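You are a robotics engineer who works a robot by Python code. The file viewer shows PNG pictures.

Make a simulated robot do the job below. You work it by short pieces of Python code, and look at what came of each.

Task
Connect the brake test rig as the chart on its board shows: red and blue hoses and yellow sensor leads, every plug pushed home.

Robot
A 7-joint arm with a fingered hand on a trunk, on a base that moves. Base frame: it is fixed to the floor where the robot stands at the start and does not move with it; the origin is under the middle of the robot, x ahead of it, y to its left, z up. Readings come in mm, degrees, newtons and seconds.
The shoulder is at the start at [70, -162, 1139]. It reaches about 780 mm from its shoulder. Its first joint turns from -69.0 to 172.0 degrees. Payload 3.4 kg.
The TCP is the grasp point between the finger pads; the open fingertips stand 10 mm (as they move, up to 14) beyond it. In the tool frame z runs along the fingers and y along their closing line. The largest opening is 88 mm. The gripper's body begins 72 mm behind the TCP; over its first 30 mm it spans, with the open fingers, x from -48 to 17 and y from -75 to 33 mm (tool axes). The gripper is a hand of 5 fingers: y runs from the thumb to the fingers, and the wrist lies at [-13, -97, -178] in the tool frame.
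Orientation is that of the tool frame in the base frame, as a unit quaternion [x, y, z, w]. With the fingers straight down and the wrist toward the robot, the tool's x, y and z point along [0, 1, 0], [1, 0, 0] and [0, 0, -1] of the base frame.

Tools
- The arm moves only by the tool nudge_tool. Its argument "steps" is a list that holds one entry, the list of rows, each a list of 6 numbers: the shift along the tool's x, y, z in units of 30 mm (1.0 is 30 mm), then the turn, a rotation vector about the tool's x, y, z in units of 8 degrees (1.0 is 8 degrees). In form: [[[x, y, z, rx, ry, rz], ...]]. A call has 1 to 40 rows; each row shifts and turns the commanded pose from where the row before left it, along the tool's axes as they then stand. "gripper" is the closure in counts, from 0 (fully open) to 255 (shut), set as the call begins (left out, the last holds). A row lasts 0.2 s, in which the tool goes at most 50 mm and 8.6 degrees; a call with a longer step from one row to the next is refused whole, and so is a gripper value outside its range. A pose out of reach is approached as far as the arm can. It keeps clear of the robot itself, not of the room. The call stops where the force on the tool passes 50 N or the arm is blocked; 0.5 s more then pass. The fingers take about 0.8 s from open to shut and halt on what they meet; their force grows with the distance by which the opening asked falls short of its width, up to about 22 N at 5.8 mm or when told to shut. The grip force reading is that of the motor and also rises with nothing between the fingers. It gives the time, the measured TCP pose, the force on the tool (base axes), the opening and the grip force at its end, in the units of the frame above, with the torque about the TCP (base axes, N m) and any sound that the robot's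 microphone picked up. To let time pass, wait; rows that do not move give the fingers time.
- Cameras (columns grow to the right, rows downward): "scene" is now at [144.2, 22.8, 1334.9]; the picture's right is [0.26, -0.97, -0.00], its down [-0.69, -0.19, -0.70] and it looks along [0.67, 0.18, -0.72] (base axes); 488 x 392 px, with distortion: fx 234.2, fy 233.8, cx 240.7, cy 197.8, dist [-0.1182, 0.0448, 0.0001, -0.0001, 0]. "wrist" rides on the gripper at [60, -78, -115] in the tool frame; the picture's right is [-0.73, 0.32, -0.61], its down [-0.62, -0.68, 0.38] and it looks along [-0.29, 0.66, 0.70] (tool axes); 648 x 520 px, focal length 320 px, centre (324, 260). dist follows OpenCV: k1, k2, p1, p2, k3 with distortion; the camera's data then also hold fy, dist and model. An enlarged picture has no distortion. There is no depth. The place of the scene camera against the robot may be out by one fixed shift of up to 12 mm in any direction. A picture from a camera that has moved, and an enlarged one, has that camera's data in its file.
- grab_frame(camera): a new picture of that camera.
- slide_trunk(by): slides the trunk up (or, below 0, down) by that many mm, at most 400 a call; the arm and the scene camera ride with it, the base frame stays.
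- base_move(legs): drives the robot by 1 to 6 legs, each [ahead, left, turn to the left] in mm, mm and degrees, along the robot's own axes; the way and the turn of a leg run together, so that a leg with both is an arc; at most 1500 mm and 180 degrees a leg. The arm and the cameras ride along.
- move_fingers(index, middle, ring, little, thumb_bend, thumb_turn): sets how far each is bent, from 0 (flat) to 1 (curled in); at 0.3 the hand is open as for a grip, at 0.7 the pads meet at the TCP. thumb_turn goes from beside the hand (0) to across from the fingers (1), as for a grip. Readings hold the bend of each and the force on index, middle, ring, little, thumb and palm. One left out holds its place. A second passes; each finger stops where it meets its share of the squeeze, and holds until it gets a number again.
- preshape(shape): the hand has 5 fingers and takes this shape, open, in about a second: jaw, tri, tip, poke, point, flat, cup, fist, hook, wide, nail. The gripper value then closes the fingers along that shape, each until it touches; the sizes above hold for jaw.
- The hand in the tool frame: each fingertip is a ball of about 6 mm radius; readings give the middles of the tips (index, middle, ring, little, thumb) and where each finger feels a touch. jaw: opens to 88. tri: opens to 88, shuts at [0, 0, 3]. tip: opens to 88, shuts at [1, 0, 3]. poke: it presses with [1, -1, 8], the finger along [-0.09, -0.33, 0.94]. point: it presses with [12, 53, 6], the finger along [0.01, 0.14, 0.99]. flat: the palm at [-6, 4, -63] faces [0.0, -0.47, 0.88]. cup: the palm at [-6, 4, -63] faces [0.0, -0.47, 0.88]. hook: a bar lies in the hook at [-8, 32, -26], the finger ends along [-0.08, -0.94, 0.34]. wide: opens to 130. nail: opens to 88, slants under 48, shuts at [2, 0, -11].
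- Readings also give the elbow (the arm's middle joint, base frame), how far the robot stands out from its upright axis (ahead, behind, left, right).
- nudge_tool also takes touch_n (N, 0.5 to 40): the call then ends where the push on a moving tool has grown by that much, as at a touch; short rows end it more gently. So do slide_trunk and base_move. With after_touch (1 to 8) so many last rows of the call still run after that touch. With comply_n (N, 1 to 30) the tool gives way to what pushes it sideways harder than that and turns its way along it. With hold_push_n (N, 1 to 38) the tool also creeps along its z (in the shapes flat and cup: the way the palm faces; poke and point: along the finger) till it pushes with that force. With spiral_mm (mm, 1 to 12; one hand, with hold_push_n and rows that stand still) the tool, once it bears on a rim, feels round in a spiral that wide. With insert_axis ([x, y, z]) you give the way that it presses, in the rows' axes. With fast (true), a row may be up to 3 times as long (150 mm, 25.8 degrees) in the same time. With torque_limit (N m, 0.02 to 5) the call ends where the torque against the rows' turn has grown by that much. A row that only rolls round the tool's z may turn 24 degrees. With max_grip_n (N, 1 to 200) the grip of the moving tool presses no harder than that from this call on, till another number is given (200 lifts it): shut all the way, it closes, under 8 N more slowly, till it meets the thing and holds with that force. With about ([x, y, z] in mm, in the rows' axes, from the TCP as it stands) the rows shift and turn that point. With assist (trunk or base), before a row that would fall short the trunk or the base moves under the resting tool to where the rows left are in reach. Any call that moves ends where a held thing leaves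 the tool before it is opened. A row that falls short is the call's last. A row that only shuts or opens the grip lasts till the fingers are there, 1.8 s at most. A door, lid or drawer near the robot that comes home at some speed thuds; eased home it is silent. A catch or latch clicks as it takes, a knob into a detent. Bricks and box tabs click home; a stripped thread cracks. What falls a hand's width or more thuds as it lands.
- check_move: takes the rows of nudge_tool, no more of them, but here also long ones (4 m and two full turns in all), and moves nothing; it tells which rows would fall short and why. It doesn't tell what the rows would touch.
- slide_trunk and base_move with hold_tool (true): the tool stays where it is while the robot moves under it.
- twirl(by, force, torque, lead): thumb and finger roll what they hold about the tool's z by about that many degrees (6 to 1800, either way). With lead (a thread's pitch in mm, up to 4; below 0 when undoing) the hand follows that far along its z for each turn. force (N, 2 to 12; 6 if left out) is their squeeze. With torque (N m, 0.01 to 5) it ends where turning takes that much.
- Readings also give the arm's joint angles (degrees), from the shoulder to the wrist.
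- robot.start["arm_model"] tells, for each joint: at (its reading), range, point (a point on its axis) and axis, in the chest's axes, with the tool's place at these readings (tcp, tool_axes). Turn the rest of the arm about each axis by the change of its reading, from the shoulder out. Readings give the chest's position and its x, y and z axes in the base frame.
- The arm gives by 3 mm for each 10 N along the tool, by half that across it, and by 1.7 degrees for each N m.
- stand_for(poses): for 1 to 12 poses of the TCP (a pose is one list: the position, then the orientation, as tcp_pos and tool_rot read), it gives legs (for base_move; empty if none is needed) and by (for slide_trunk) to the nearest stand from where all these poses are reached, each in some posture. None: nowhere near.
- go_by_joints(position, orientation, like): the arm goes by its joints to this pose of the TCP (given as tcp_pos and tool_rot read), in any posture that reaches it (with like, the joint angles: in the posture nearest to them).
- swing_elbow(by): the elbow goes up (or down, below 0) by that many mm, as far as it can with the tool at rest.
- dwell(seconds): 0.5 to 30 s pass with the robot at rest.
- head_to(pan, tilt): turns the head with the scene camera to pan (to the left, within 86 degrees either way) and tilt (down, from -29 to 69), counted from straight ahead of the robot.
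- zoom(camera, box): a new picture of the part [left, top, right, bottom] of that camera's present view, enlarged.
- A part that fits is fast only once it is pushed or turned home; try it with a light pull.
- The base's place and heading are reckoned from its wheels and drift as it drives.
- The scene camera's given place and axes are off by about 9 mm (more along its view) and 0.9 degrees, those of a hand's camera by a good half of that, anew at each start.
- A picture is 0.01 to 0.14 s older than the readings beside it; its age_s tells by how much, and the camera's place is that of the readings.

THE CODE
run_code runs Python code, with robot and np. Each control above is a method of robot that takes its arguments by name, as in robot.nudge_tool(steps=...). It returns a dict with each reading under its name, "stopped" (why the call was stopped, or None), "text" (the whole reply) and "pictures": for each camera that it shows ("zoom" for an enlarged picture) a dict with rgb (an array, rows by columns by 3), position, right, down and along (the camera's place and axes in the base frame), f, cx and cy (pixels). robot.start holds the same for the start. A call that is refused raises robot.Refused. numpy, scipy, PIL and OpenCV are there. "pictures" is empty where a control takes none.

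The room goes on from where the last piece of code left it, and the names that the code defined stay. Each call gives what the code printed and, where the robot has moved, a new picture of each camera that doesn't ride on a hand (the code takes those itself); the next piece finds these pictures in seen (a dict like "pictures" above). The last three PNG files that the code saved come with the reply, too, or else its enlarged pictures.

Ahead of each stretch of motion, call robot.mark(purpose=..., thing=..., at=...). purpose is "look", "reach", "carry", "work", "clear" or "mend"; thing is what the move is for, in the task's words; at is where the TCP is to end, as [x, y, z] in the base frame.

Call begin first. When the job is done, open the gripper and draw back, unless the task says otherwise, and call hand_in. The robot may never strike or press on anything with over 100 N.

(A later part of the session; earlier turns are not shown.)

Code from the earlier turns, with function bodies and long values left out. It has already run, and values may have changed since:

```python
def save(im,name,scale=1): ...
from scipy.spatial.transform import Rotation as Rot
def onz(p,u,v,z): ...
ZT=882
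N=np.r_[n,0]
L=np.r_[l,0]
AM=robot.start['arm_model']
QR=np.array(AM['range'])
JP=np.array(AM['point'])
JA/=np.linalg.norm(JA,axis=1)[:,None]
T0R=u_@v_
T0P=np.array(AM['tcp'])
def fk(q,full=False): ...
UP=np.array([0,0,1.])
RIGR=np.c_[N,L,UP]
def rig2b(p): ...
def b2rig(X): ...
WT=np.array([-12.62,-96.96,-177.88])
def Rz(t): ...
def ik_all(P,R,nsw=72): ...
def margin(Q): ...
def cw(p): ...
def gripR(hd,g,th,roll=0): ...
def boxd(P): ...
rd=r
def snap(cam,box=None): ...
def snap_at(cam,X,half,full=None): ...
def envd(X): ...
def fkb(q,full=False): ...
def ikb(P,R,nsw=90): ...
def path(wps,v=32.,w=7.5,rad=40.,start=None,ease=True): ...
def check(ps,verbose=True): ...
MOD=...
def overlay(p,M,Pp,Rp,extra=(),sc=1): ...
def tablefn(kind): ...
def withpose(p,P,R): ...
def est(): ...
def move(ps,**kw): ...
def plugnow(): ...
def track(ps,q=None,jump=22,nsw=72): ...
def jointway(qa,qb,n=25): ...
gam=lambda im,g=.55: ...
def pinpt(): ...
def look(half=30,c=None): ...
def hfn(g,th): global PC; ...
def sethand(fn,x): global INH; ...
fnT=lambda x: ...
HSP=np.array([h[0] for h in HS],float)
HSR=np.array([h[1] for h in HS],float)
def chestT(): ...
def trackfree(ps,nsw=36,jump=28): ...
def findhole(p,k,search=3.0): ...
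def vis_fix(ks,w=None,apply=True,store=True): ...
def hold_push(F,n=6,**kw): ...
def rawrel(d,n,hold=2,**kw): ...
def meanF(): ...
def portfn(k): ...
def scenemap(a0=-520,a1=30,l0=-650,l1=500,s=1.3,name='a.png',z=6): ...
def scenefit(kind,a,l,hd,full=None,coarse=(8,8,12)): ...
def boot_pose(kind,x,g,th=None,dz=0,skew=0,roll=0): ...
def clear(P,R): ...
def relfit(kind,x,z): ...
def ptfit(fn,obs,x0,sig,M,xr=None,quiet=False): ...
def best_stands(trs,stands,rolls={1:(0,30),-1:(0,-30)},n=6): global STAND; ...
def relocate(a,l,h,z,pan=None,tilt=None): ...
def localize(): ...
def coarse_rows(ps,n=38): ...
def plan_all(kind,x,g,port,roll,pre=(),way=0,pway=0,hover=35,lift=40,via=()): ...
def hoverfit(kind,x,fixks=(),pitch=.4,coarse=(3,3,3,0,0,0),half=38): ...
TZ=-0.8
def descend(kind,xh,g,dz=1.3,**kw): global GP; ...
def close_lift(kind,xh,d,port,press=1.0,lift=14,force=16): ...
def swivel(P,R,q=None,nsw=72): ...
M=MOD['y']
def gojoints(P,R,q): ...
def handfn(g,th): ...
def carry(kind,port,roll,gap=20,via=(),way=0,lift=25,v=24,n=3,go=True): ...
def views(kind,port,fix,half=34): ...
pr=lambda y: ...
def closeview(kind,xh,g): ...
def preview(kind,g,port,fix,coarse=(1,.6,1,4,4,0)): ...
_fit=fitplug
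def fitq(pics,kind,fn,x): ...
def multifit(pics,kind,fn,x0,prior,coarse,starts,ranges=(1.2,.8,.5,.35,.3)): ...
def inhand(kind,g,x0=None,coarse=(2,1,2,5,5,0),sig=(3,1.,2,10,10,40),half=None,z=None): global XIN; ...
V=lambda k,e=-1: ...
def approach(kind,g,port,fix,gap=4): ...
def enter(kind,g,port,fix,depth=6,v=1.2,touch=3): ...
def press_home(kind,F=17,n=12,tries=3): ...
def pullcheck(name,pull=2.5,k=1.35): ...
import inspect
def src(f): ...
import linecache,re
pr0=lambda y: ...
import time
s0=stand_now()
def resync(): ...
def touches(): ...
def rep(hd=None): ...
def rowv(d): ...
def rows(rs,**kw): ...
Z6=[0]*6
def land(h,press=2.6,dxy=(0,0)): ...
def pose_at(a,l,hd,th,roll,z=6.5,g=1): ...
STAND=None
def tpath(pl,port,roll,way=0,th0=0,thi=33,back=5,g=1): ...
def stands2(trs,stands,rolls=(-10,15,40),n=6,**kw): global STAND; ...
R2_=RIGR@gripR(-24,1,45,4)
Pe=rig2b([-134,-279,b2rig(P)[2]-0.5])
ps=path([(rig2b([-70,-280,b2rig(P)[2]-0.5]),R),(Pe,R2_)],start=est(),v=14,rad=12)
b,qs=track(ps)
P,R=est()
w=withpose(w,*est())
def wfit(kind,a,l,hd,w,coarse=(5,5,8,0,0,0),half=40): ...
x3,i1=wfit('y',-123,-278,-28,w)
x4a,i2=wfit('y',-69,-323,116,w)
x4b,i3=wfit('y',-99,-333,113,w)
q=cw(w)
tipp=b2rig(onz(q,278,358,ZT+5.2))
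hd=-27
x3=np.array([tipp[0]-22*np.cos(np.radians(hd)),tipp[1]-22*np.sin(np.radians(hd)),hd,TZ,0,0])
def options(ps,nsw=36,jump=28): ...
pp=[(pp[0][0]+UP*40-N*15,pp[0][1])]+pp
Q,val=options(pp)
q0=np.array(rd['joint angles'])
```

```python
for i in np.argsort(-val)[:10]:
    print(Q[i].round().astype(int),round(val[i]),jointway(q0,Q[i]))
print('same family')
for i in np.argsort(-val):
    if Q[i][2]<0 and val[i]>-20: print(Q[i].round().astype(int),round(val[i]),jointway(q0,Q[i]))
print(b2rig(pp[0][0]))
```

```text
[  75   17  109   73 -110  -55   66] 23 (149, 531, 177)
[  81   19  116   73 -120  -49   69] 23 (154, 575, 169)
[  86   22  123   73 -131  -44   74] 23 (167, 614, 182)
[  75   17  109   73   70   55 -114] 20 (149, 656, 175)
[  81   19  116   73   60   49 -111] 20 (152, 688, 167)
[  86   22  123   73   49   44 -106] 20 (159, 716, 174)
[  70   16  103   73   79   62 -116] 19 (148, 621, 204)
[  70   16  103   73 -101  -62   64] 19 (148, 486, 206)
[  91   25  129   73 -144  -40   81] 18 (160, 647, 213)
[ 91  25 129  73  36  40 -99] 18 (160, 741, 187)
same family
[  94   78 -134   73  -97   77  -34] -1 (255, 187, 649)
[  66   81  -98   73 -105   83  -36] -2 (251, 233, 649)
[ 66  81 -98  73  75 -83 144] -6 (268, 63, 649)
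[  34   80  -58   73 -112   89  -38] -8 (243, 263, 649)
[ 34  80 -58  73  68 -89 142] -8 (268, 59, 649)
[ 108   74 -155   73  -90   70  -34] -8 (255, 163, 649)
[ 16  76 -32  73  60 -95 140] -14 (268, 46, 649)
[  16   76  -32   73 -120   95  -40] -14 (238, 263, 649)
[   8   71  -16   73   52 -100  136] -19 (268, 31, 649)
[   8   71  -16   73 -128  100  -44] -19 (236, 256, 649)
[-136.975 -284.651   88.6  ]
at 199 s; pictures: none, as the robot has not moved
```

```python
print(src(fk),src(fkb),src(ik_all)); print(b2rig(fkb(q0)[0]), STAND)
```

```text
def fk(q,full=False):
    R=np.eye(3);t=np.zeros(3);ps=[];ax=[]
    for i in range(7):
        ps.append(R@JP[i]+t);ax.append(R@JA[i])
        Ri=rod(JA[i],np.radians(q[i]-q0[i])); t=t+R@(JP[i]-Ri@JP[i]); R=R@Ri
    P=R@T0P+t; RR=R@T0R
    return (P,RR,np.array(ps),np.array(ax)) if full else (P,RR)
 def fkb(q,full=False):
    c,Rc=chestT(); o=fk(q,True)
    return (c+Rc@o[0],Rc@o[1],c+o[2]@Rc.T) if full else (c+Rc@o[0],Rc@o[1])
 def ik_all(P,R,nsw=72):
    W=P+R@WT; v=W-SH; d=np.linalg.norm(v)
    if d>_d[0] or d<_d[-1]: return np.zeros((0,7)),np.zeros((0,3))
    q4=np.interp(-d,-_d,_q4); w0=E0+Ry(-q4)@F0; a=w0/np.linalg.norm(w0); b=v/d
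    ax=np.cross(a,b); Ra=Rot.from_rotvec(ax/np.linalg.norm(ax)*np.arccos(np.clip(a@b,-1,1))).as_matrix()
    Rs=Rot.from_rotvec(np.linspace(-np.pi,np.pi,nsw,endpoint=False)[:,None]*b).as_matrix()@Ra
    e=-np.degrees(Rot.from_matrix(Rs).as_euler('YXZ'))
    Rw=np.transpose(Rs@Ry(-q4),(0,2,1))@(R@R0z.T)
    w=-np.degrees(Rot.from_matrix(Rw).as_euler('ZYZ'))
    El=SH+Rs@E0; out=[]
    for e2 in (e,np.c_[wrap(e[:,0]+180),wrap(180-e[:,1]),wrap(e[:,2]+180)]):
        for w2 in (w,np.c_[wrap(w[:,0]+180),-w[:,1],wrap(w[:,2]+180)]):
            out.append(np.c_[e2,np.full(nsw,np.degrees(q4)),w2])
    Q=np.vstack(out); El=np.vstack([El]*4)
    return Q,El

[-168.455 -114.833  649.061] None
at 199 s; pictures: none, as the robot has not moved
```

```python
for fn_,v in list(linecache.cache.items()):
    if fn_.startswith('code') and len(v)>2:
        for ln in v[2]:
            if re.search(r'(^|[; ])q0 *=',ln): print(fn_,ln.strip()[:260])
import dis,builtins
used={}
def gl(code):
    s={i.argval for i in dis.get_instructions(code) if i.opname=='LOAD_GLOBAL'}
    for c in code.co_consts:
        if hasattr(c,'co_code'): s|=gl(c)
    return s
for k_,v in list(globals().items()):
    if inspect.isfunction(v) and v.__code__.co_filename.startswith('code'):
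        for g_ in gl(v.__code__):
            if g_ in globals() and not callable(globals()[g_]) and not inspect.ismodule(globals()[g_]): used.setdefault(g_,[]).append(k_)
print({k:v[:3] for k,v in used.items()})
```

```text
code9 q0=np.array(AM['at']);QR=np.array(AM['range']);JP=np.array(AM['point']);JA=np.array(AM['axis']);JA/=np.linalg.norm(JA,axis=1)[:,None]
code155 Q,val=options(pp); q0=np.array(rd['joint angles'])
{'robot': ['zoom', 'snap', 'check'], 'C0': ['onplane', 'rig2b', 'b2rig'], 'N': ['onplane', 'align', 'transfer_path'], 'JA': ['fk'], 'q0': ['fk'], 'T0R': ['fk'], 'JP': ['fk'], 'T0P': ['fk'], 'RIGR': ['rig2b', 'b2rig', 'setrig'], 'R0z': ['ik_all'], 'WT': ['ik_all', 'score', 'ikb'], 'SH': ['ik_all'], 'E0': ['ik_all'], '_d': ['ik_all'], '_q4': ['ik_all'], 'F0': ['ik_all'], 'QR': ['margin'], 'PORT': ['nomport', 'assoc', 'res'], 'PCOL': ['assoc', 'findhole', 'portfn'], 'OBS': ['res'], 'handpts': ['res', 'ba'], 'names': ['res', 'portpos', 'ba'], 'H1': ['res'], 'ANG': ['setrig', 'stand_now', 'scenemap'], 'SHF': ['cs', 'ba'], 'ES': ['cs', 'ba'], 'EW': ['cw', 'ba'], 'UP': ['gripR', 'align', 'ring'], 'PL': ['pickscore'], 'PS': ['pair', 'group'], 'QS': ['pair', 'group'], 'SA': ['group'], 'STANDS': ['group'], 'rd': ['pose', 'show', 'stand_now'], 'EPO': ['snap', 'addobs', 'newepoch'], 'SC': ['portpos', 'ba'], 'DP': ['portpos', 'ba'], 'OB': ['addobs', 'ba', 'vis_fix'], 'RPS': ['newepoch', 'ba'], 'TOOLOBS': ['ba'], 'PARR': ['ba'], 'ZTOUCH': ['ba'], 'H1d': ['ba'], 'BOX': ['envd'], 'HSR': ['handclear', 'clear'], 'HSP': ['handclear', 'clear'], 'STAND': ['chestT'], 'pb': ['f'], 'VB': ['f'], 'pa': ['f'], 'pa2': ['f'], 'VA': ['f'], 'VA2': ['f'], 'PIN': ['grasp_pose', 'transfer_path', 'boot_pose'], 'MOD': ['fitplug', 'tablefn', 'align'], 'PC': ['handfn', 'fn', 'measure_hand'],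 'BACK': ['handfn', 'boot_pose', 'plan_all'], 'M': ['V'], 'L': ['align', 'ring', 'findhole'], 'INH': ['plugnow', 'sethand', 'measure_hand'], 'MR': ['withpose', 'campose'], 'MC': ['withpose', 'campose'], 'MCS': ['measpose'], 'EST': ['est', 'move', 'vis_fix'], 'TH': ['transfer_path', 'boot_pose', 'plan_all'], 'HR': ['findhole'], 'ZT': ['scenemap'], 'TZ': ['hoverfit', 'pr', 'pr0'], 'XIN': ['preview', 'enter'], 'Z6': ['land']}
at 199 s; pictures: none, as the robot has not moved
```

```python
q0=np.array(AM['at']); qn=np.array(rd['joint angles']); print(b2rig(fkb(qn)[0]))
for i in np.argsort(-val)[:10]:
    print(Q[i].round().astype(int),round(val[i]),jointway(qn,Q[i]))
# same family at other stands
for st in [(s0[0],l_,h_,z_) for l_ in (76,150,225) for h_ in (30,45,60) for z_ in (380,460,540)]:
    STAND=st; Q2,v2=options(pp)
    if len(Q2):
        k=(Q2[:,2]<-20)&(Q2[:,5]<0); k2=(Q2[:,2]<-20)&(Q2[:,5]>0)
        print(np.round(st[1:]),round(v2.max()),[(round(v2[kk].max()),Q2[kk][v2[kk].argmax()].round().astype(int).tolist()) for kk in (k,k2) if kk.any() and v2[kk].max()>0])
STAND=None
```

```text
[-135.901 -274.763   74.875]
[  75   17  109   73 -110  -55   66] 23 (-13, 498, 75)
[  81   19  116   73 -120  -49   69] 23 (-5, 503, 75)
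[  86   22  123   73 -131  -44   74] 23 (-9, 503, 75)
[  75   17  109   73   70   55 -114] 20 (-58, 671, 75)
[  81   19  116   73   60   49 -111] 20 (-43, 661, 75)
[  86   22  123   73   49   44 -106] 20 (-34, 646, 75)
[  70   16  103   73   79   62 -116] 19 (-42, 675, 75)
[  70   16  103   73 -101  -62   64] 19 (-19, 491, 75)
[  91   25  129   73 -144  -40   81] 18 (-7, 500, 75)
[ 91  25 129  73  36  40 -99] 18 (-33, 633, 75)
[ 76  30 380] 25 []
[ 76  30 460] 24 [(6, [86, 78, -128, 70, -97, 74, -35])]
[ 76  45 380] 28 [(11, [-49, 124, -54, 80, -24, 36, -68])]
[ 76  45 460] 23 [(1, [-17, 98, -48, 71, 101, -56, 141]), (6, [-17, 98, -48, 71, -79, 56, -39])]
[ 76  60 380] 19 [(8, [30, 114, -107, 75, -63, 51, -52])]
[ 76  60 460] 15 []
[150  30 380] 27 []
[150  30 460] -999 []
[150  45 380] 24 []
[150  60 380] 9 [(2, [65, 116, -127, 55, 106, -61, 114]), (4, [73, 118, -125, 55, -83, 66, -65])]
at 199 s; pictures: none, as the robot has not moved
```

```python
for (a_,l_,z_,hd,th) in ((-200,-280,170,-27,22),(-260,-280,200,-10,10)):
    Pq,Rq=pose_at(a_,l_,hd,th,6,z_)
    c,Rc=chestT(); Qs,El=ik_all(Rc.T@(Pq-c),Rc.T@Rq,24); m=ikb(Pq,Rq,24)[1]
    print(a_,l_,z_)
    for i in range(24):
        j=max((i+24*b for b in (0,2)),key=lambda j:margin(Qs[j][None])[0] if False else -abs(Qs[j][1]-60))
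        print('  ',Qs[j].round().astype(int),Qs[j+24][4:].round().astype(int),round(m[j]),round(m[j+24]),b2rig(c+Rc@El[j]).round())
```

```text
-200 -280 170
   [ 123   26  134  116   61  -11 -130] [-119   11   50] 13 13 [-259.  -51.  572.]
   [ 132   34  139  116   72  -23 -148] [-108   23   32] 8 8 [-277. -103.  591.]
   [ 142   44  142  116   73  -36 -156] [-107   36   24] 5 5 [-300. -157.  595.]
   [ 152   53  144  116   71  -49 -162] [-109   49   18] 3 3 [-327. -208.  585.]
   [ 166   62  142  116   68  -62 -168] [-112   62   12] 4 4 [-356. -253.  561.]
   [-174   71  133  116   64  -74 -174] [-116   74    6] -108 -108 [-384. -289.  525.]
   [-136   77  105  116   58  -86  179] [-122   86   -1] -70 -70 [-411. -313.  478.]
   [-85  76  64 116  52 -98 172] [-128   98   -8] -19 -19 [-433. -324.  426.]
   [ -53   69   44  116   43 -108  162] [-137  108  -18] -27 -27 [-451. -321.  370.]
   [ -36   60   37  116   33 -116  151] [-147  116  -29] -35 -35 [-462. -305.  315.]
   [ -24   50   36  116   19 -122  137] [-161  122  -43] -41 -41 [-465. -275.  264.]
   [ -13   41   39  116    4 -125  121] [-176  125  -59] -44 -44 [-461. -235.  222.]
   [  -4   32   42  116  -11 -124  105] [169 124 -75] -43 -43 [-450. -188.  190.]
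   [   5   24   47  116  -26 -120   89] [154 120 -91] -39 -39 [-432. -135.  171.]
   [  15   16   53  116  -38 -112   77] [ 142  112 -103] -31 -31 [-409.  -81.  167.]
   [  25   10   60  116  -47 -103   66] [ 133  103 -114] -22 -22 [-382.  -30.  177.]
   [ 36   5  69 116 -55 -93  58] [ 125   93 -122] -12 -12 [-353.   15.  201.]
   [ 47   1  77 116 -61 -81  50] [ 119   81 -130] 0 0 [-325.   50.  237.]
   [ 59  -1  87 116 -66 -69  44] [ 114   69 -136] 12 12 [-298.   75.  283.]
   [ 70   0  96 116 -69 -56  38] [ 111   56 -142] 23 23 [-275.   86.  336.]
   [ 82   2 105 116 -72 -43  32] [ 108   43 -148] 25 24 [-258.   83.  392.]
   [ 93   6 114 116 -73 -30  26] [ 107   30 -154] 28 18 [-247.   66.  447.]
   [103  11 122 116 -70 -18  15] [ 110   18 -165] 25 7 [-244.   37.  498.]
   [113  18 128 116 -36  -6 -26] [144   6 154] 19 18 [-248.   -3.  540.]
-260 -280 200
   [ 133   26  123  128    9  -12 -109] [-171   12   71] 16 -7 [-285.  -71.  615.]
   [ 145   33  126  128   51  -19 -157] [-129   19   23] 15 16 [-314. -123.  635.]
   [ 158   41  127  128   63  -31 -175] [-117   31    5] -3 12 [-347. -176.  640.]
   [172  48 125 128  66 -44 175] [-114   44   -5] -3 -2 [-383. -226.  628.]
   [-172   55  121  128   66  -57  168] [-114   57  -12] -106 -106 [-418. -270.  601.]
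   [-151   60  111  128   65  -70  161] [-115   70  -19] -85 -85 [-450. -306.  561.]
   [-125   63   97  128   61  -83  154] [-119   83  -26] -59 -59 [-478. -330.  511.]
   [-97  63  81 128  57 -95 147] [-123   95  -33] -31 -31 [-498. -341.  453.]
   [ -72   60   67  128   51 -107  139] [-129  107  -41] -26 -26 [-511. -338.  392.]
   [ -52   54   59  128   42 -117  128] [-138  117  -52] -36 -36 [-515. -322.  331.]
   [ -36   47   54  128   30 -126  114] [-150  126  -66] -45 -45 [-509. -293.  276.]
   [ -22   40   53  128   15 -131   97] [-165  131  -83] -50 -50 [-495. -254.  230.]
   [ -10   32   55  128   -3 -133   78] [ 177  133 -102] -52 -52 [-472. -207.  195.]
   [   2   25   57  128  -20 -130   60] [ 160  130 -120] -49 -49 [-443. -155.  175.]
   [  14   19   61  128  -34 -124   44] [ 146  124 -136] -43 -43 [-410. -102.  170.]
   [  25   14   67  128  -45 -114   31] [ 135  114 -149] -33 -33 [-375.  -52.  182.]
   [  37    9   73  128  -53 -104   21] [ 127  104 -159] -23 -23 [-340.   -7.  208.]
   [ 49   6  79 128 -58 -92  13] [ 122   92 -167] -11 -11 [-307.   28.  249.]
   [ 62   5  87 128 -62 -80   6] [ 118   80 -174] 1 -2 [-280.   52.  299.]
   [ 74   5  94 128 -65 -67  -1] [115  67 179] 14 -7 [-259.   63.  357.]
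   [ 86   7 101 128 -66 -54  -7] [114  54 173] 16 -1 [-246.   60.  418.]
   [ 99  10 108 128 -66 -41 -15] [114  41 165] 16 7 [-243.   44.  479.]
   [110  14 114 128 -61 -28 -27] [119  28 153] 16 16 [-248.   15.  534.]
   [122  20 119 128 -44 -16 -50] [136  16 130] 16 16 [-263.  -24.  580.]
at 199 s; pictures: none, as the robot has not moved
```

```python
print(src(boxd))
from scipy.optimize import minimize
def fkv(Qs):
    """vectorised fk in base frame: P,R,elbow,wrist (and chest-frame elbow, wrist, tool)"""
    n=len(Qs); R=np.tile(np.eye(3),(n,1,1)); t=np.zeros((n,3)); ps=[]
    for i in range(7):
        ps.append(R@JP[i]+t); Ri=Rot.from_rotvec(np.radians(Qs[:,i]-q0[i])[:,None]*JA[i]).as_matrix()
        t=t+np.einsum('nij,nj->ni',R,JP[i]-Ri@JP[i]); R=R@Ri
    P=R@T0P+t; RR=R@T0R; c,Rc=chestT(); W=P+RR@WT
    return c+P@Rc.T,Rc@RR,c+ps[3]@Rc.T,c+W@Rc.T,(ps[3],W,P)
def jclear(Qs):
    P,R,El,W,(Ec,Wc,Pc)=fkv(Qs); H=P[:,None]+np.einsum('nij,kj->nki',R,HSP)
    h=(envd(b2rig(H.reshape(-1,3))).reshape(len(Qs),-1)-HSR).min(1)
    e=np.minimum(envd(b2rig(El))-75,envd(b2rig((El+W)/2))-60)
    b=np.minimum.reduce([boxd(Ec)-60,boxd((Ec+Wc)/2)-60,boxd(Wc)-60,boxd(Pc)-60])
    return h,e,b,P
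def jplan(qa,qb,inits,nv=3,hc=55):
    def dense(V):
        K=np.vstack([qa,V.reshape(-1,7),qb]); t=np.linspace(0,len(K)-1,8*(len(K)-1)+1)
        return K,np.c_[[np.interp(t,np.arange(len(K)),K[:,j]) for j in range(7)]].T
    h0=jclear(np.array([qa,qb]))[0]
    def cost(V):
        K,D=dense(V); h,e,b,P=jclear(D); s=np.linspace(0,1,len(D)); need=np.minimum(hc,np.minimum(h0[0]+250*s,h0[1]+250*(1-s)))
        return np.linalg.norm(np.diff(P,axis=0),axis=1).sum()+1.2*np.linalg.norm(np.diff(K,axis=0),axis=1).sum()+.002*(np.diff(K,axis=0)**2).sum()+.3*(np.maximum(need-h,0)**2).sum()+.3*(np.maximum(40-e,0)**2).sum()+.3*(np.maximum(20-b,0)**2).sum()
    out=[]
    for V0 in inits:
        r=minimize(cost,np.array(V0,float).ravel(),method='L-BFGS-B',bounds=[(lo+8,hi-8) for lo,hi in QR]*len(V0),options=dict(maxiter=60,eps=1e-3)); out.append((r.fun,r.x))
    f_,V_=min(out,key=lambda t:t[0]); K,D=dense(V_); h,e,b,P=jclear(D)
    print('cost',[round(o[0]) for o in out],'len',round(np.linalg.norm(np.diff(P,axis=0),axis=1).sum()),'clear hand/elbow/body',h[2:-2].min().round(),e.min().round(),b.min().round())
    for k in K: print('  ',k.round().astype(int),b2rig(fkb(k)[0]).round())
    return K
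qb=Q[np.argsort(-val)[0]]; t0=time.time()
K=jplan(qn,qb,[[qn+(qb-qn)*t for t in (.25,.5,.75)],[[0,85,-50,100,20,-50,-100],[-30,55,35,110,-30,-40,-30],[30,12,70,100,-70,-50,30]]]); print(time.time()-t0)
```

```text
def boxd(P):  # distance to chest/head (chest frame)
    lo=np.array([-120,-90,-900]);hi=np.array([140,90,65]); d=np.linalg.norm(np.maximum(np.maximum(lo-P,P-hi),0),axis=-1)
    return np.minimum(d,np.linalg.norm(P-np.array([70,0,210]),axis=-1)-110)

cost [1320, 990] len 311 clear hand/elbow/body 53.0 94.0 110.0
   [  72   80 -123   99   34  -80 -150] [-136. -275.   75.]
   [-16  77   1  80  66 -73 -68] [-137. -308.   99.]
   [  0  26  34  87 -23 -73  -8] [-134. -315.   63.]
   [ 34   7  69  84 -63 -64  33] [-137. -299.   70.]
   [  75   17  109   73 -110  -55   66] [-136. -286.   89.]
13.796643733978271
at 199 s; pictures: none, as the robot has not moved
```

```python
def jgo(K):
    for k in K[1:]:
        gojoints(*fkb(k),k); e=np.abs(np.array(rd['joint angles'])-k).max()
        if rd.get('stopped') or e>25: print('OFF',e); return False
    return True
robot.mark(purpose='reach',thing='yellow plug for RUEDA C S',at=pp[2][0].tolist())
jgo(K)
w=withpose(snap('wrist'),*est()); save(gam(w['rgb'],.7),'a.png')
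```

```text
meas-plan [-0.3  0.   0.3] t 202.3 tcp(rig) [-136.3 -307.9   98.9] F(rig) [-0.2 -0.5  0.3] w 20.8 gf 0.1 ff [0.0, 0.0, 0.1, 0.0, 0.0, 0.0] q [-18, 79, 0, 81, 68, -71, -67]
meas-plan [-1.  -0.1  0.8] t 204.5 tcp(rig) [-132.8 -315.2   63.8] F(rig) [0.5 1.1 0.5] w 20.6 gf 0.1 ff [0.0, 0.0, 0.0, 0.0, 0.0, 0.1] q [0, 26, 34, 88, -23, -73, -8]
meas-plan [-0.3 -0.7 -0.6] t 206.2 tcp(rig) [-135.4 -297.9   68.8] F(rig) [0.3 0.8 0.2] w 20.6 gf 0.0 ff [0.0, 0.1, 0.0, 0.0, 0.0, 0.1] q [34, 7, 69, 84, -62, -65, 32]
meas-plan [ 0.3  0.1 -0.2] t 207.9 tcp(rig) [-133.8 -283.7   88.6] F(rig) [ 0.1 -0.3 -0.4] w 20.6 gf 0.0 ff [0.0, 0.0, 0.0, 0.0, 0.0, 0.0] q [73, 16, 106, 74, -106, -58, 65]
at 208 s; pictures: scene, a.png
```

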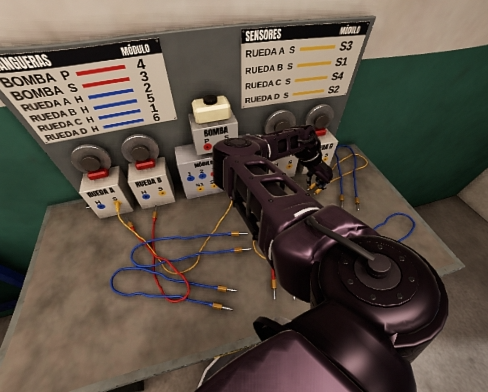

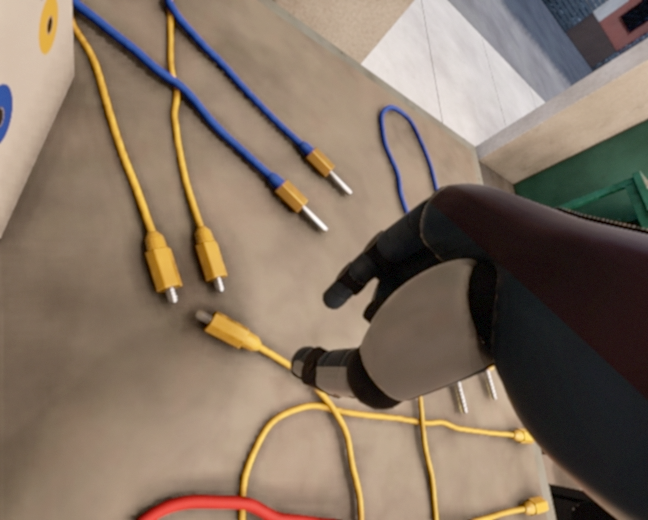

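```python
x3,i1=wfit('y',*x3[:3],w)
TH=0; BACK=5
Pg,Rg=boot_pose('y',x3,1,roll=5); print(clear(Pg,Rg))
ps=path([(Pg+UP*35,Rg),(Pg+UP*11,Rg)],start=est(),v=20,rad=15)
if check(ps+[(Pg,Rg)]):
    move(ps,gripper=192); print(rd['fingertips'])
    d,(Pp,Rp)=closeview('y',x3,1)
```

```text
94.0 [-117.   -293.02  -20.76   -0.8    -3.5    -0.  ]
   94.0 [-117.   -293.02  -20.76   -0.8    -3.51    0.  ]
   94.0 [-117.   -293.02  -20.76   -0.8    -3.51   -0.  ]
[79 81 68 53 66 51 16 44 62  8 26 23 27 29 33 39 42 11 19 16 24 43 47 46 52]
7 rows; hand clearance 8.0 | every row is in reach
meas-plan [ 0.5 -0.9  2.1] 0.12 t 209.5 tcp(rig) [-122.3 -293.4   21.1] F(rig) [ 0.8 -0.2  0.4] w 20.1 gf 0.0 ff [0.0, 0.0, 0.0, 0.1, 0.1, 0.0] q [63, 20, 109, 59, -103, -54, 69]
[[0.4, 17.8, 3.9], [-6.5, -3.7, -39.8], [-20.8, -5.7, -45.4], [-31.0, -7.5, -52.3], [-0.1, -17.0, 2.4]]
fit [ 0.73 -0.4   0.24  0.29 -0.39  3.1 ] inliers 54 of 118
boot - pinch (along,left,up) [  0.56   1.54 -12.19] [0.4, 17.8, 3.9] [-0.1, -17.0, 2.4]
at 210 s; pictures: scene, a.png
```

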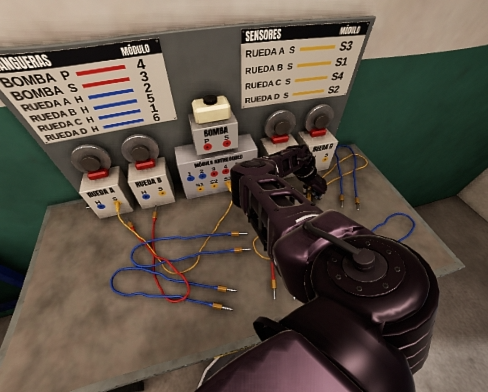

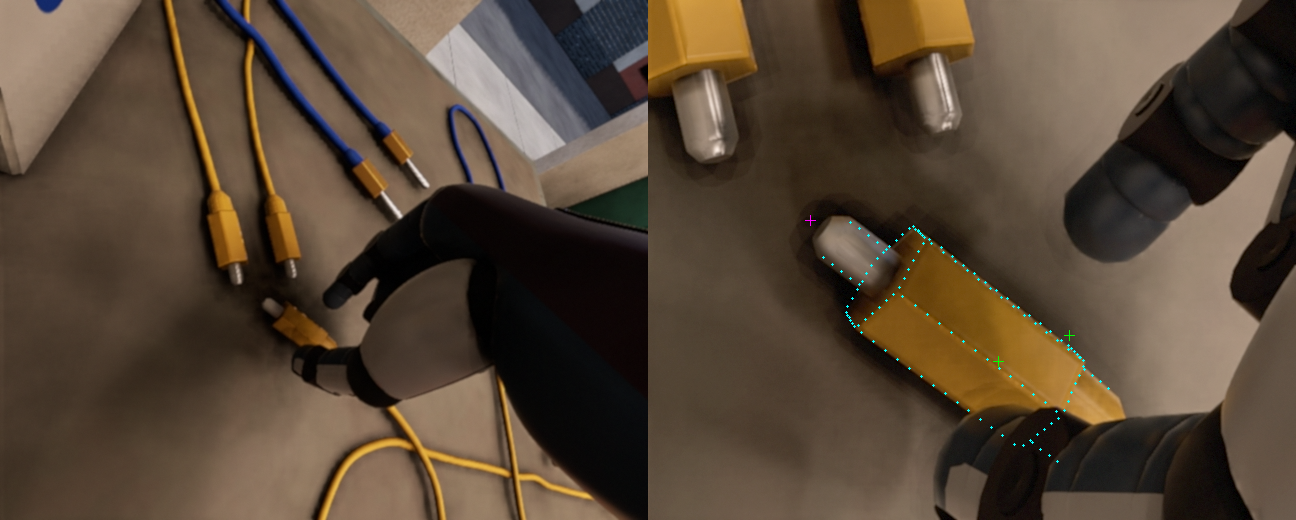

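```python
dd=Rz(np.radians(x3[2]))@np.array([d[0],d[1]-.5,0])
rows([rowv((dd[0]/2,dd[1]/2,-4.5))]*2+[rowv((0,0,-2))]*2+[Z6]*2); rep(x3[2])
if 5<meanF()[2]<16:
    rows([Z6]*10,gripper=255,max_grip_n=12); rep(x3[2])
w,z=look(26); save(gam(z['rgb'],.55),'a.png',1.5)
```

```text
t 210.8 tcp(rig) [-121.4 -293.3   11. ] F(rig) [-0.9  0.6  7.7] w 20.8 gf 0.0 ff [7.5, 0.1, 0.1, 0.0, 0.0, 0.0] q [61, 20, 108, 56, -103, -54, 72]
   mean F(rig) [-0.4 -0.2  8. ]
   > touch: [[2.8, 17.0, 10.1], -, -, -, -]
  tip 0 [ 0.5 15.   3.7] z 6.83 touch(along,left,up) [ 2.3 -1.5 -6.5] f 7.5
  tip 4 [ -0.1 -17.    2.4] z 10.71 touch(along,left,up) None f 0.0
t 213.8 tcp(rig) [-121.5 -293.8   11.5] F(rig) [-1.5 -0.8  8.2] w 6.2 gf 5.1 ff [11.7, 0.1, 0.0, 0.0, 5.6, 0.1] q [61, 20, 109, 56, -103, -54, 72]
   mean F(rig) [-1.2 -1.5  8.4]
   > touch: [[1.9, 8.7, 6.7], -, -, -, [0.8, -5.1, 3.9]]
  tip 0 [1.1 9.8 4.1] z 7.12 touch(along,left,up) [ 0.8  1.3 -2.5] f 11.7
  tip 4 [ 0.8 -9.9  3.4] z 9.440000000000001 touch(along,left,up) [ 0.  -4.7 -0.9] f 5.6
at 214 s; pictures: scene, a.png
```

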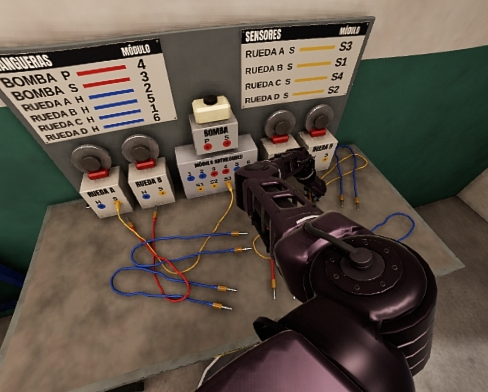

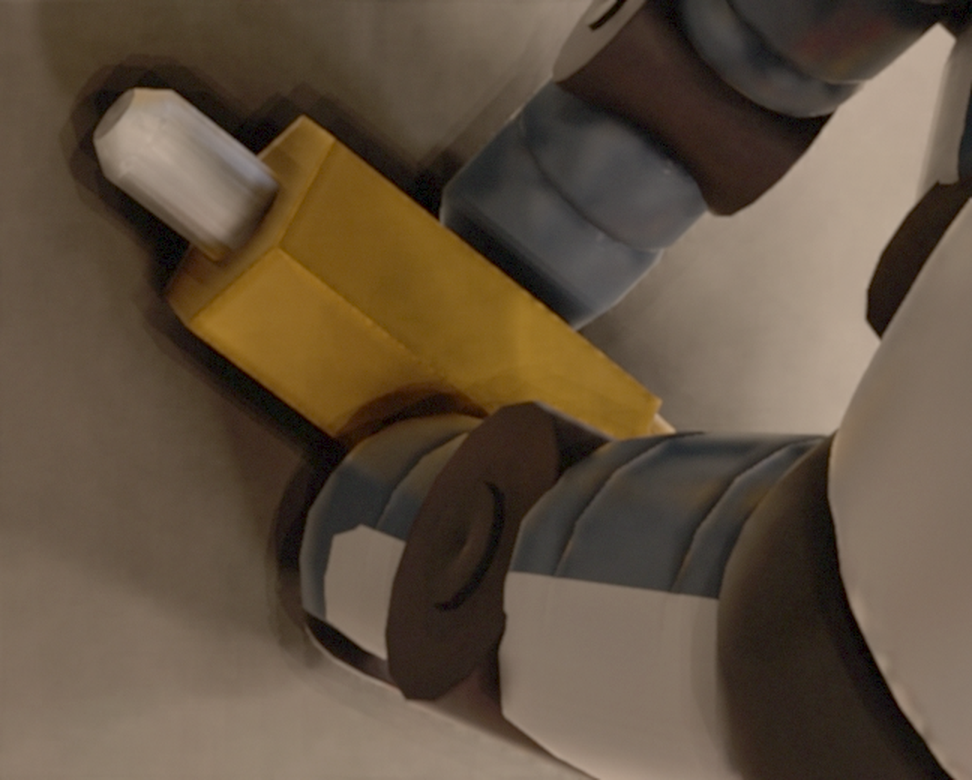

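```python
def handfit(kind,z,th=None,rolls=(-35,-28,-20,-10,0,10),x0=None,coarse=(3,1,2,4,4,0),sig=(4,1.,2.5,8,12,60)):
    global XIN
    fn=hfn(1,TH if th is None else th); x0=np.zeros(6) if x0 is None else np.array(x0,float)
    xc=_fit([z],kind,fn,x0,lambda x:np.array(x)/np.array(sig)*2,coarse=coarse,verbose=False); out=[]
    for r in rolls:
        for dz in (0,1.,-1.):
            xs=xc.copy(); xs[5]=r; xs[2]+=dz
            x=_fit([z],kind,fn,xs,lambda x:np.array(x)/np.array(sig)*2,ranges=(1.2,.8,.5,.35,.3),verbose=False); out.append((fitq([z],kind,fn,x)-.25*np.sum((x/np.array(sig)*2)**2),x))
    out.sort(key=lambda t:-t[0]); seen_=[]
    for s_,x in out:
        if all(np.abs(x-y).max()>1.5 for y in seen_) and len(seen_)<3: print('  ',round(s_,1),x.round(1)); seen_.append(x)
    XIN=out[0][1]; sethand(fn,XIN); Pp,Rp=plugnow(); print('  world roll',round(np.degrees(np.arcsin(Rp[2,1])),1)); return XIN
handfit('y',z)
save(gam(overlay(z,M,*plugnow(),sc=2),.55),'a.png')
```

```text
51.0 [-0.6 -0.  -1.2 -0.  -0.7 -4.5]
   41.0 [  0.    1.5   0.2  -0.4  -0.2 -15.4]
   37.9 [ -0.3   1.6   0.2  -1.6   1.7 -19.2]
plug axis [ 0.935 -0.354  0.016] centre [-116.5 -295.3    6.3] in tool [ 5.4 -0.   4.9]
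  world roll 0.2
at 214 s; pictures: a.png
```

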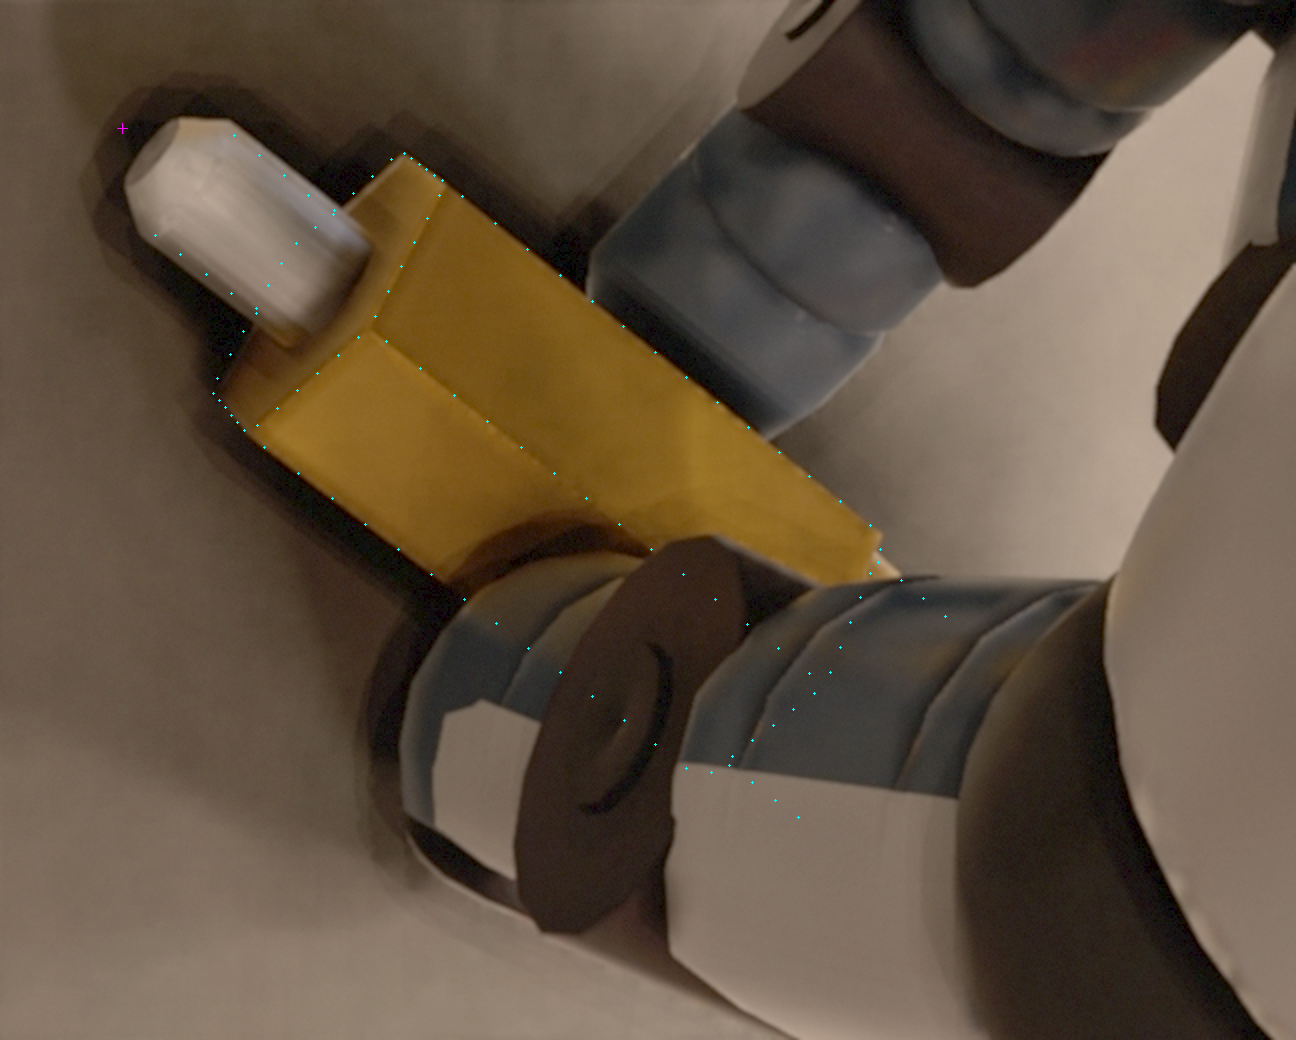

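```python
dd=Rz(np.radians(x3[2]))@np.array([0,10/14,0])
rows([rowv((0,0,-1.2))]+[rowv(dd)]*14,max_grip_n=22); rep(x3[2])
w,z=look(26); handfit('y',z); save(gam(overlay(z,M,*plugnow(),sc=2),.55),'a.png')
```

```text
t 217.0 tcp(rig) [-120.3 -286.9   11.6] F(rig) [-1.4 -4.7 11. ] w 7.8 gf 5.0 ff [15.1, 0.0, 0.1, 0.0, 4.6, 0.0] q [61, 19, 108, 56, -103, -55, 73]
   > touch: [[2.0, 11.1, 7.8], -, -, -, [0.4, -4.9, 3.9]]
  tip 0 [-0.3 11.3  4.1] z 6.71 touch(along,left,up) [ 2.3  0.5 -3.7] f 15.1
  tip 4 [ 0.9 -9.2  2.2] z 10.190000000000001 touch(along,left,up) [-0.5 -4.2 -2. ] f 4.6
   51.3 [ 0.   0.5 -2.  -1.9 -0.4 -0.7]
   48.7 [-0.   0.1 -2.  -1.5 -0.5 -4.6]
   37.8 [ -1.3   0.1  -3.4  -5.5   4.4 -26.9]
plug axis [ 0.922 -0.386  0.01 ] centre [-115.3 -288.8    5.8] in tool [5.3 0.7 5.1]
  world roll 3.7
at 217 s; pictures: scene, a.png
```

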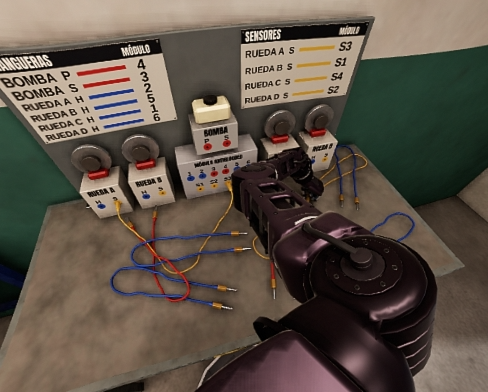

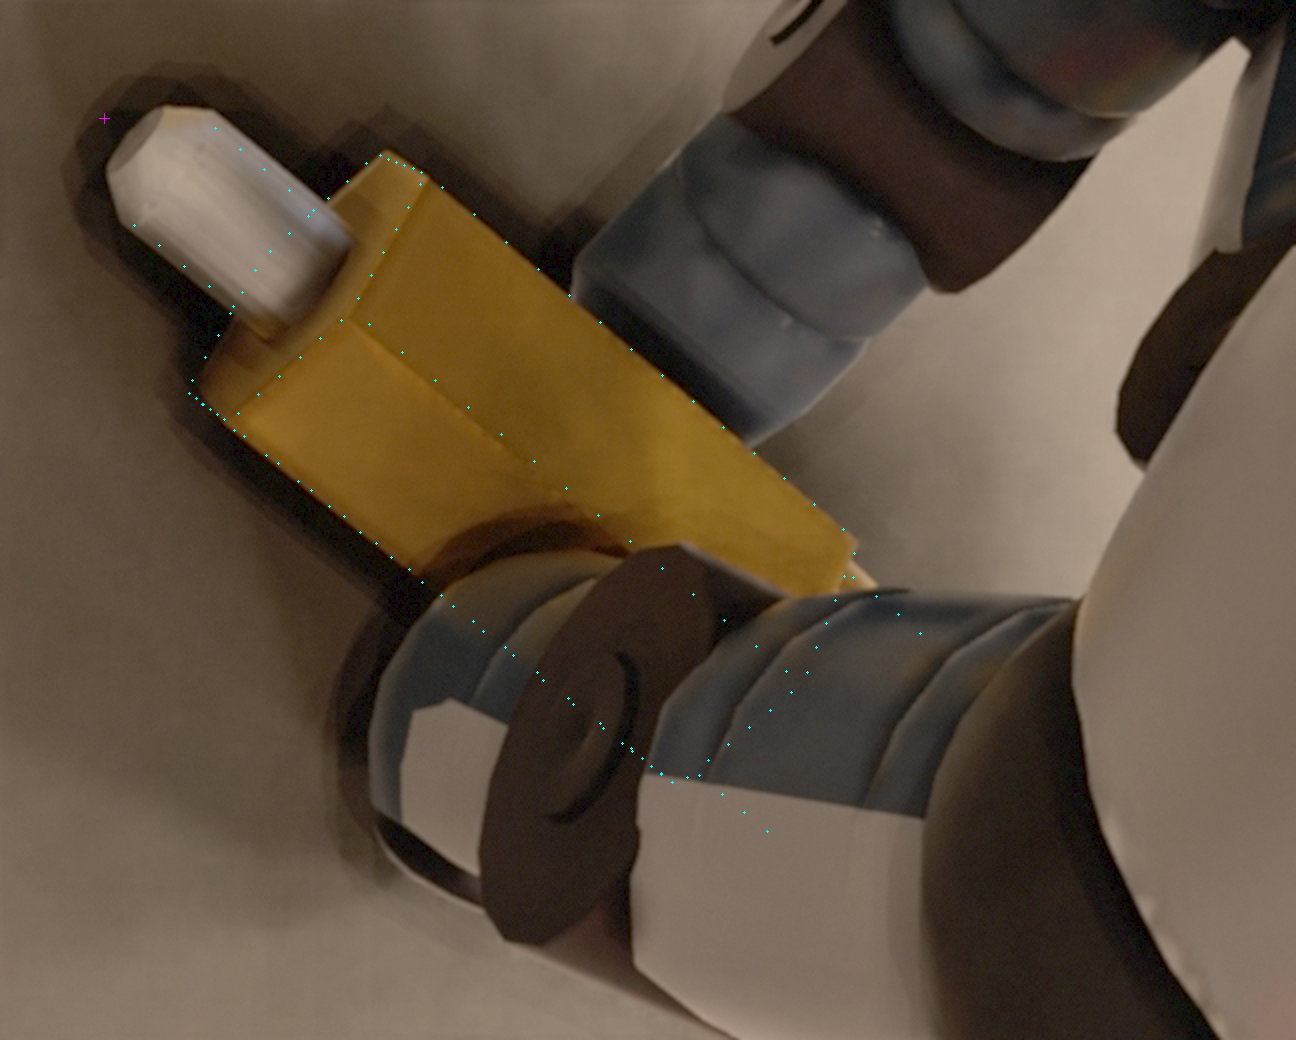

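```python
Pp,Rp=plugnow(); c_=b2rig(Pp); hd=np.degrees(np.arctan2(Rp[:,0]@L,Rp[:,0]@N)); x3=np.array([c_[0],c_[1],hd,TZ,0,0]); print(x3)
TH=45; BACK=17.3; PIN=np.array([0.6,-0.8,3.2])
Pg,Rg=boot_pose('y',x3,1,roll=-1)
robot.mark(purpose='mend',thing='grip the yellow plug by its boot',at=Pg.tolist())
P,R=est()
ps=[(P,R),(P+UP*1.5,R),(P+UP*4,R)]+path([(Pg+UP*8,Rg)],start=(P+UP*4,R),w=7.8)[1:]
if check(ps):
    move(ps,gripper=195); print(rd['fingertips'])
    d,(Pp,Rp)=closeview('y',x3,1)
```

```text
[-115.338 -288.752  -22.718   -0.8      0.       0.   ]
10 rows; hand clearance 9.4 | every row is in reach
meas-plan [ 1.4  4.1 -5.2] 0.73 t 219.5 tcp(rig) [-133.3 -277.    10.5] F(rig) [ 0.3 -0.4  1.9] w 19.6 gf 0.1 ff [0.9, 0.1, 0.1, 0.1, 0.0, 0.0] q [53, -2, 114, 84, -56, -10, 62]
   > touch: [[-4.9, 17.8, 10.3], -, -, -, -]
[[0.2, 17.0, 3.2], [-7.1, -3.5, -39.8], [-21.3, -6.5, -47.2], [-31.1, -7.8, -52.1], [0.0, -16.3, 1.7]]
fit [1.22 1.24 0.12 7.5  0.11 0.22] inliers 83 of 110
boot - pinch (along,left,up) [ 2.02 -3.83 -2.85] [0.2, 17.0, 3.2] [0.0, -16.3, 1.7]
at 220 s; pictures: scene, a.png
```

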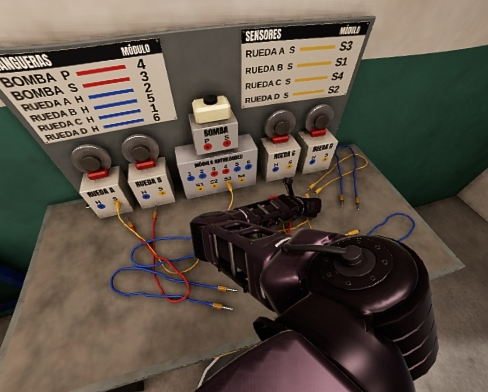

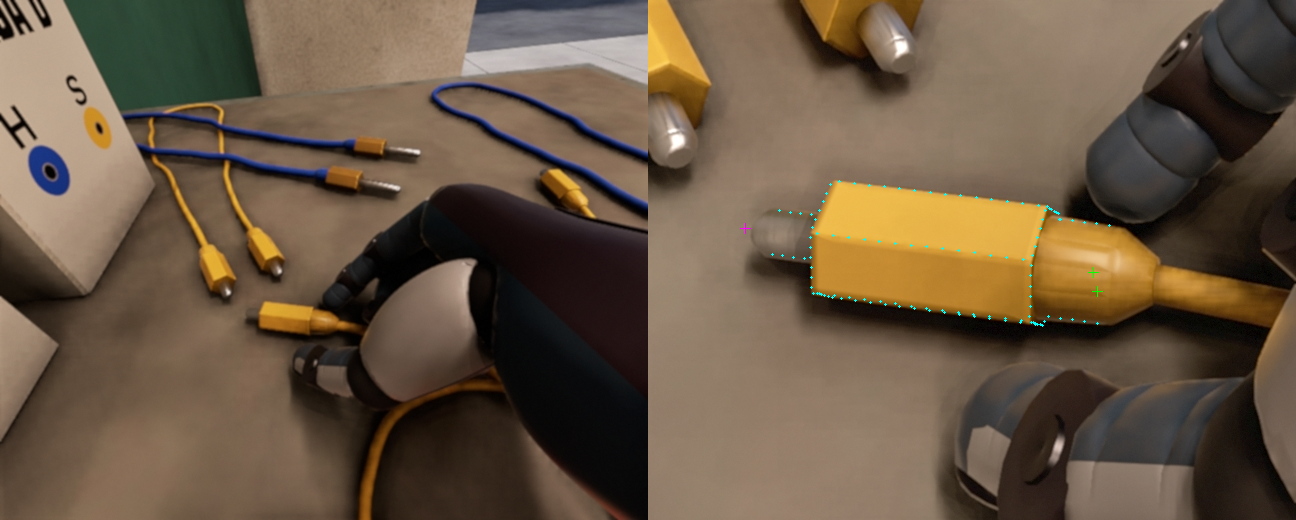

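```python
hd=np.degrees(np.arctan2(Rp[:,0]@L,Rp[:,0]@N)); c_=b2rig(Pp); x3=np.array([c_[0],c_[1],hd,TZ,0,0])
P,R=est(); pp_=pinpt(); B=Pp-Rp[:,0]*BACK; D=Rz(np.radians(7.5)); Pn=np.r_[B[:2],pp_[2]]+D@(P-pp_)
ps=[(P,R),((P+Pn)/2+UP*.5,Rz(np.radians(3.75))@R),(Pn,D@R),(Pn-UP*2,D@R),(Pn-UP*4,D@R),(Pn-UP*4,D@R),(Pn-UP*4,D@R)]
move(ps); rep(hd); d,(Pp,Rp)=closeview('y',x3,1)
```

```text
meas-plan [-0.6 -0.6  1.4] 0.15 t 221.3 tcp(rig) [-133.  -282.6    6.7] F(rig) [-0.3 -0.1  4.7] w 16.1 gf 1.1 ff [2.9, 0.1, 0.1, 0.0, 1.6, 0.0] q [42, -4, 103, 86, -36, -20, 51]
   mean F(rig) [-0.1  0.4  4.1]
   > touch: [[-2.9, 10.2, 7.6], -, -, -, [-2.4, -11.8, 7.6]]
  tip 0 [ 0.6 10.4  2. ] z 6.96 touch(along,left,up) [ 1.5  0.2 -6.4] f 2.9
  tip 4 [  2.5 -12.3   1.9] z 8.200000000000001 touch(along,left,up) [ 0.5 -0.6 -7.5] f 1.6
fit [-0.43 -0.35  0.55 -1.69  0.65  0.44] inliers 72 of 90
boot - pinch (along,left,up) [-0.66 -0.58 -0.83] [0.6, 10.4, 2.0] [2.5, -12.3, 1.9]
at 221 s; pictures: scene, a.png
```

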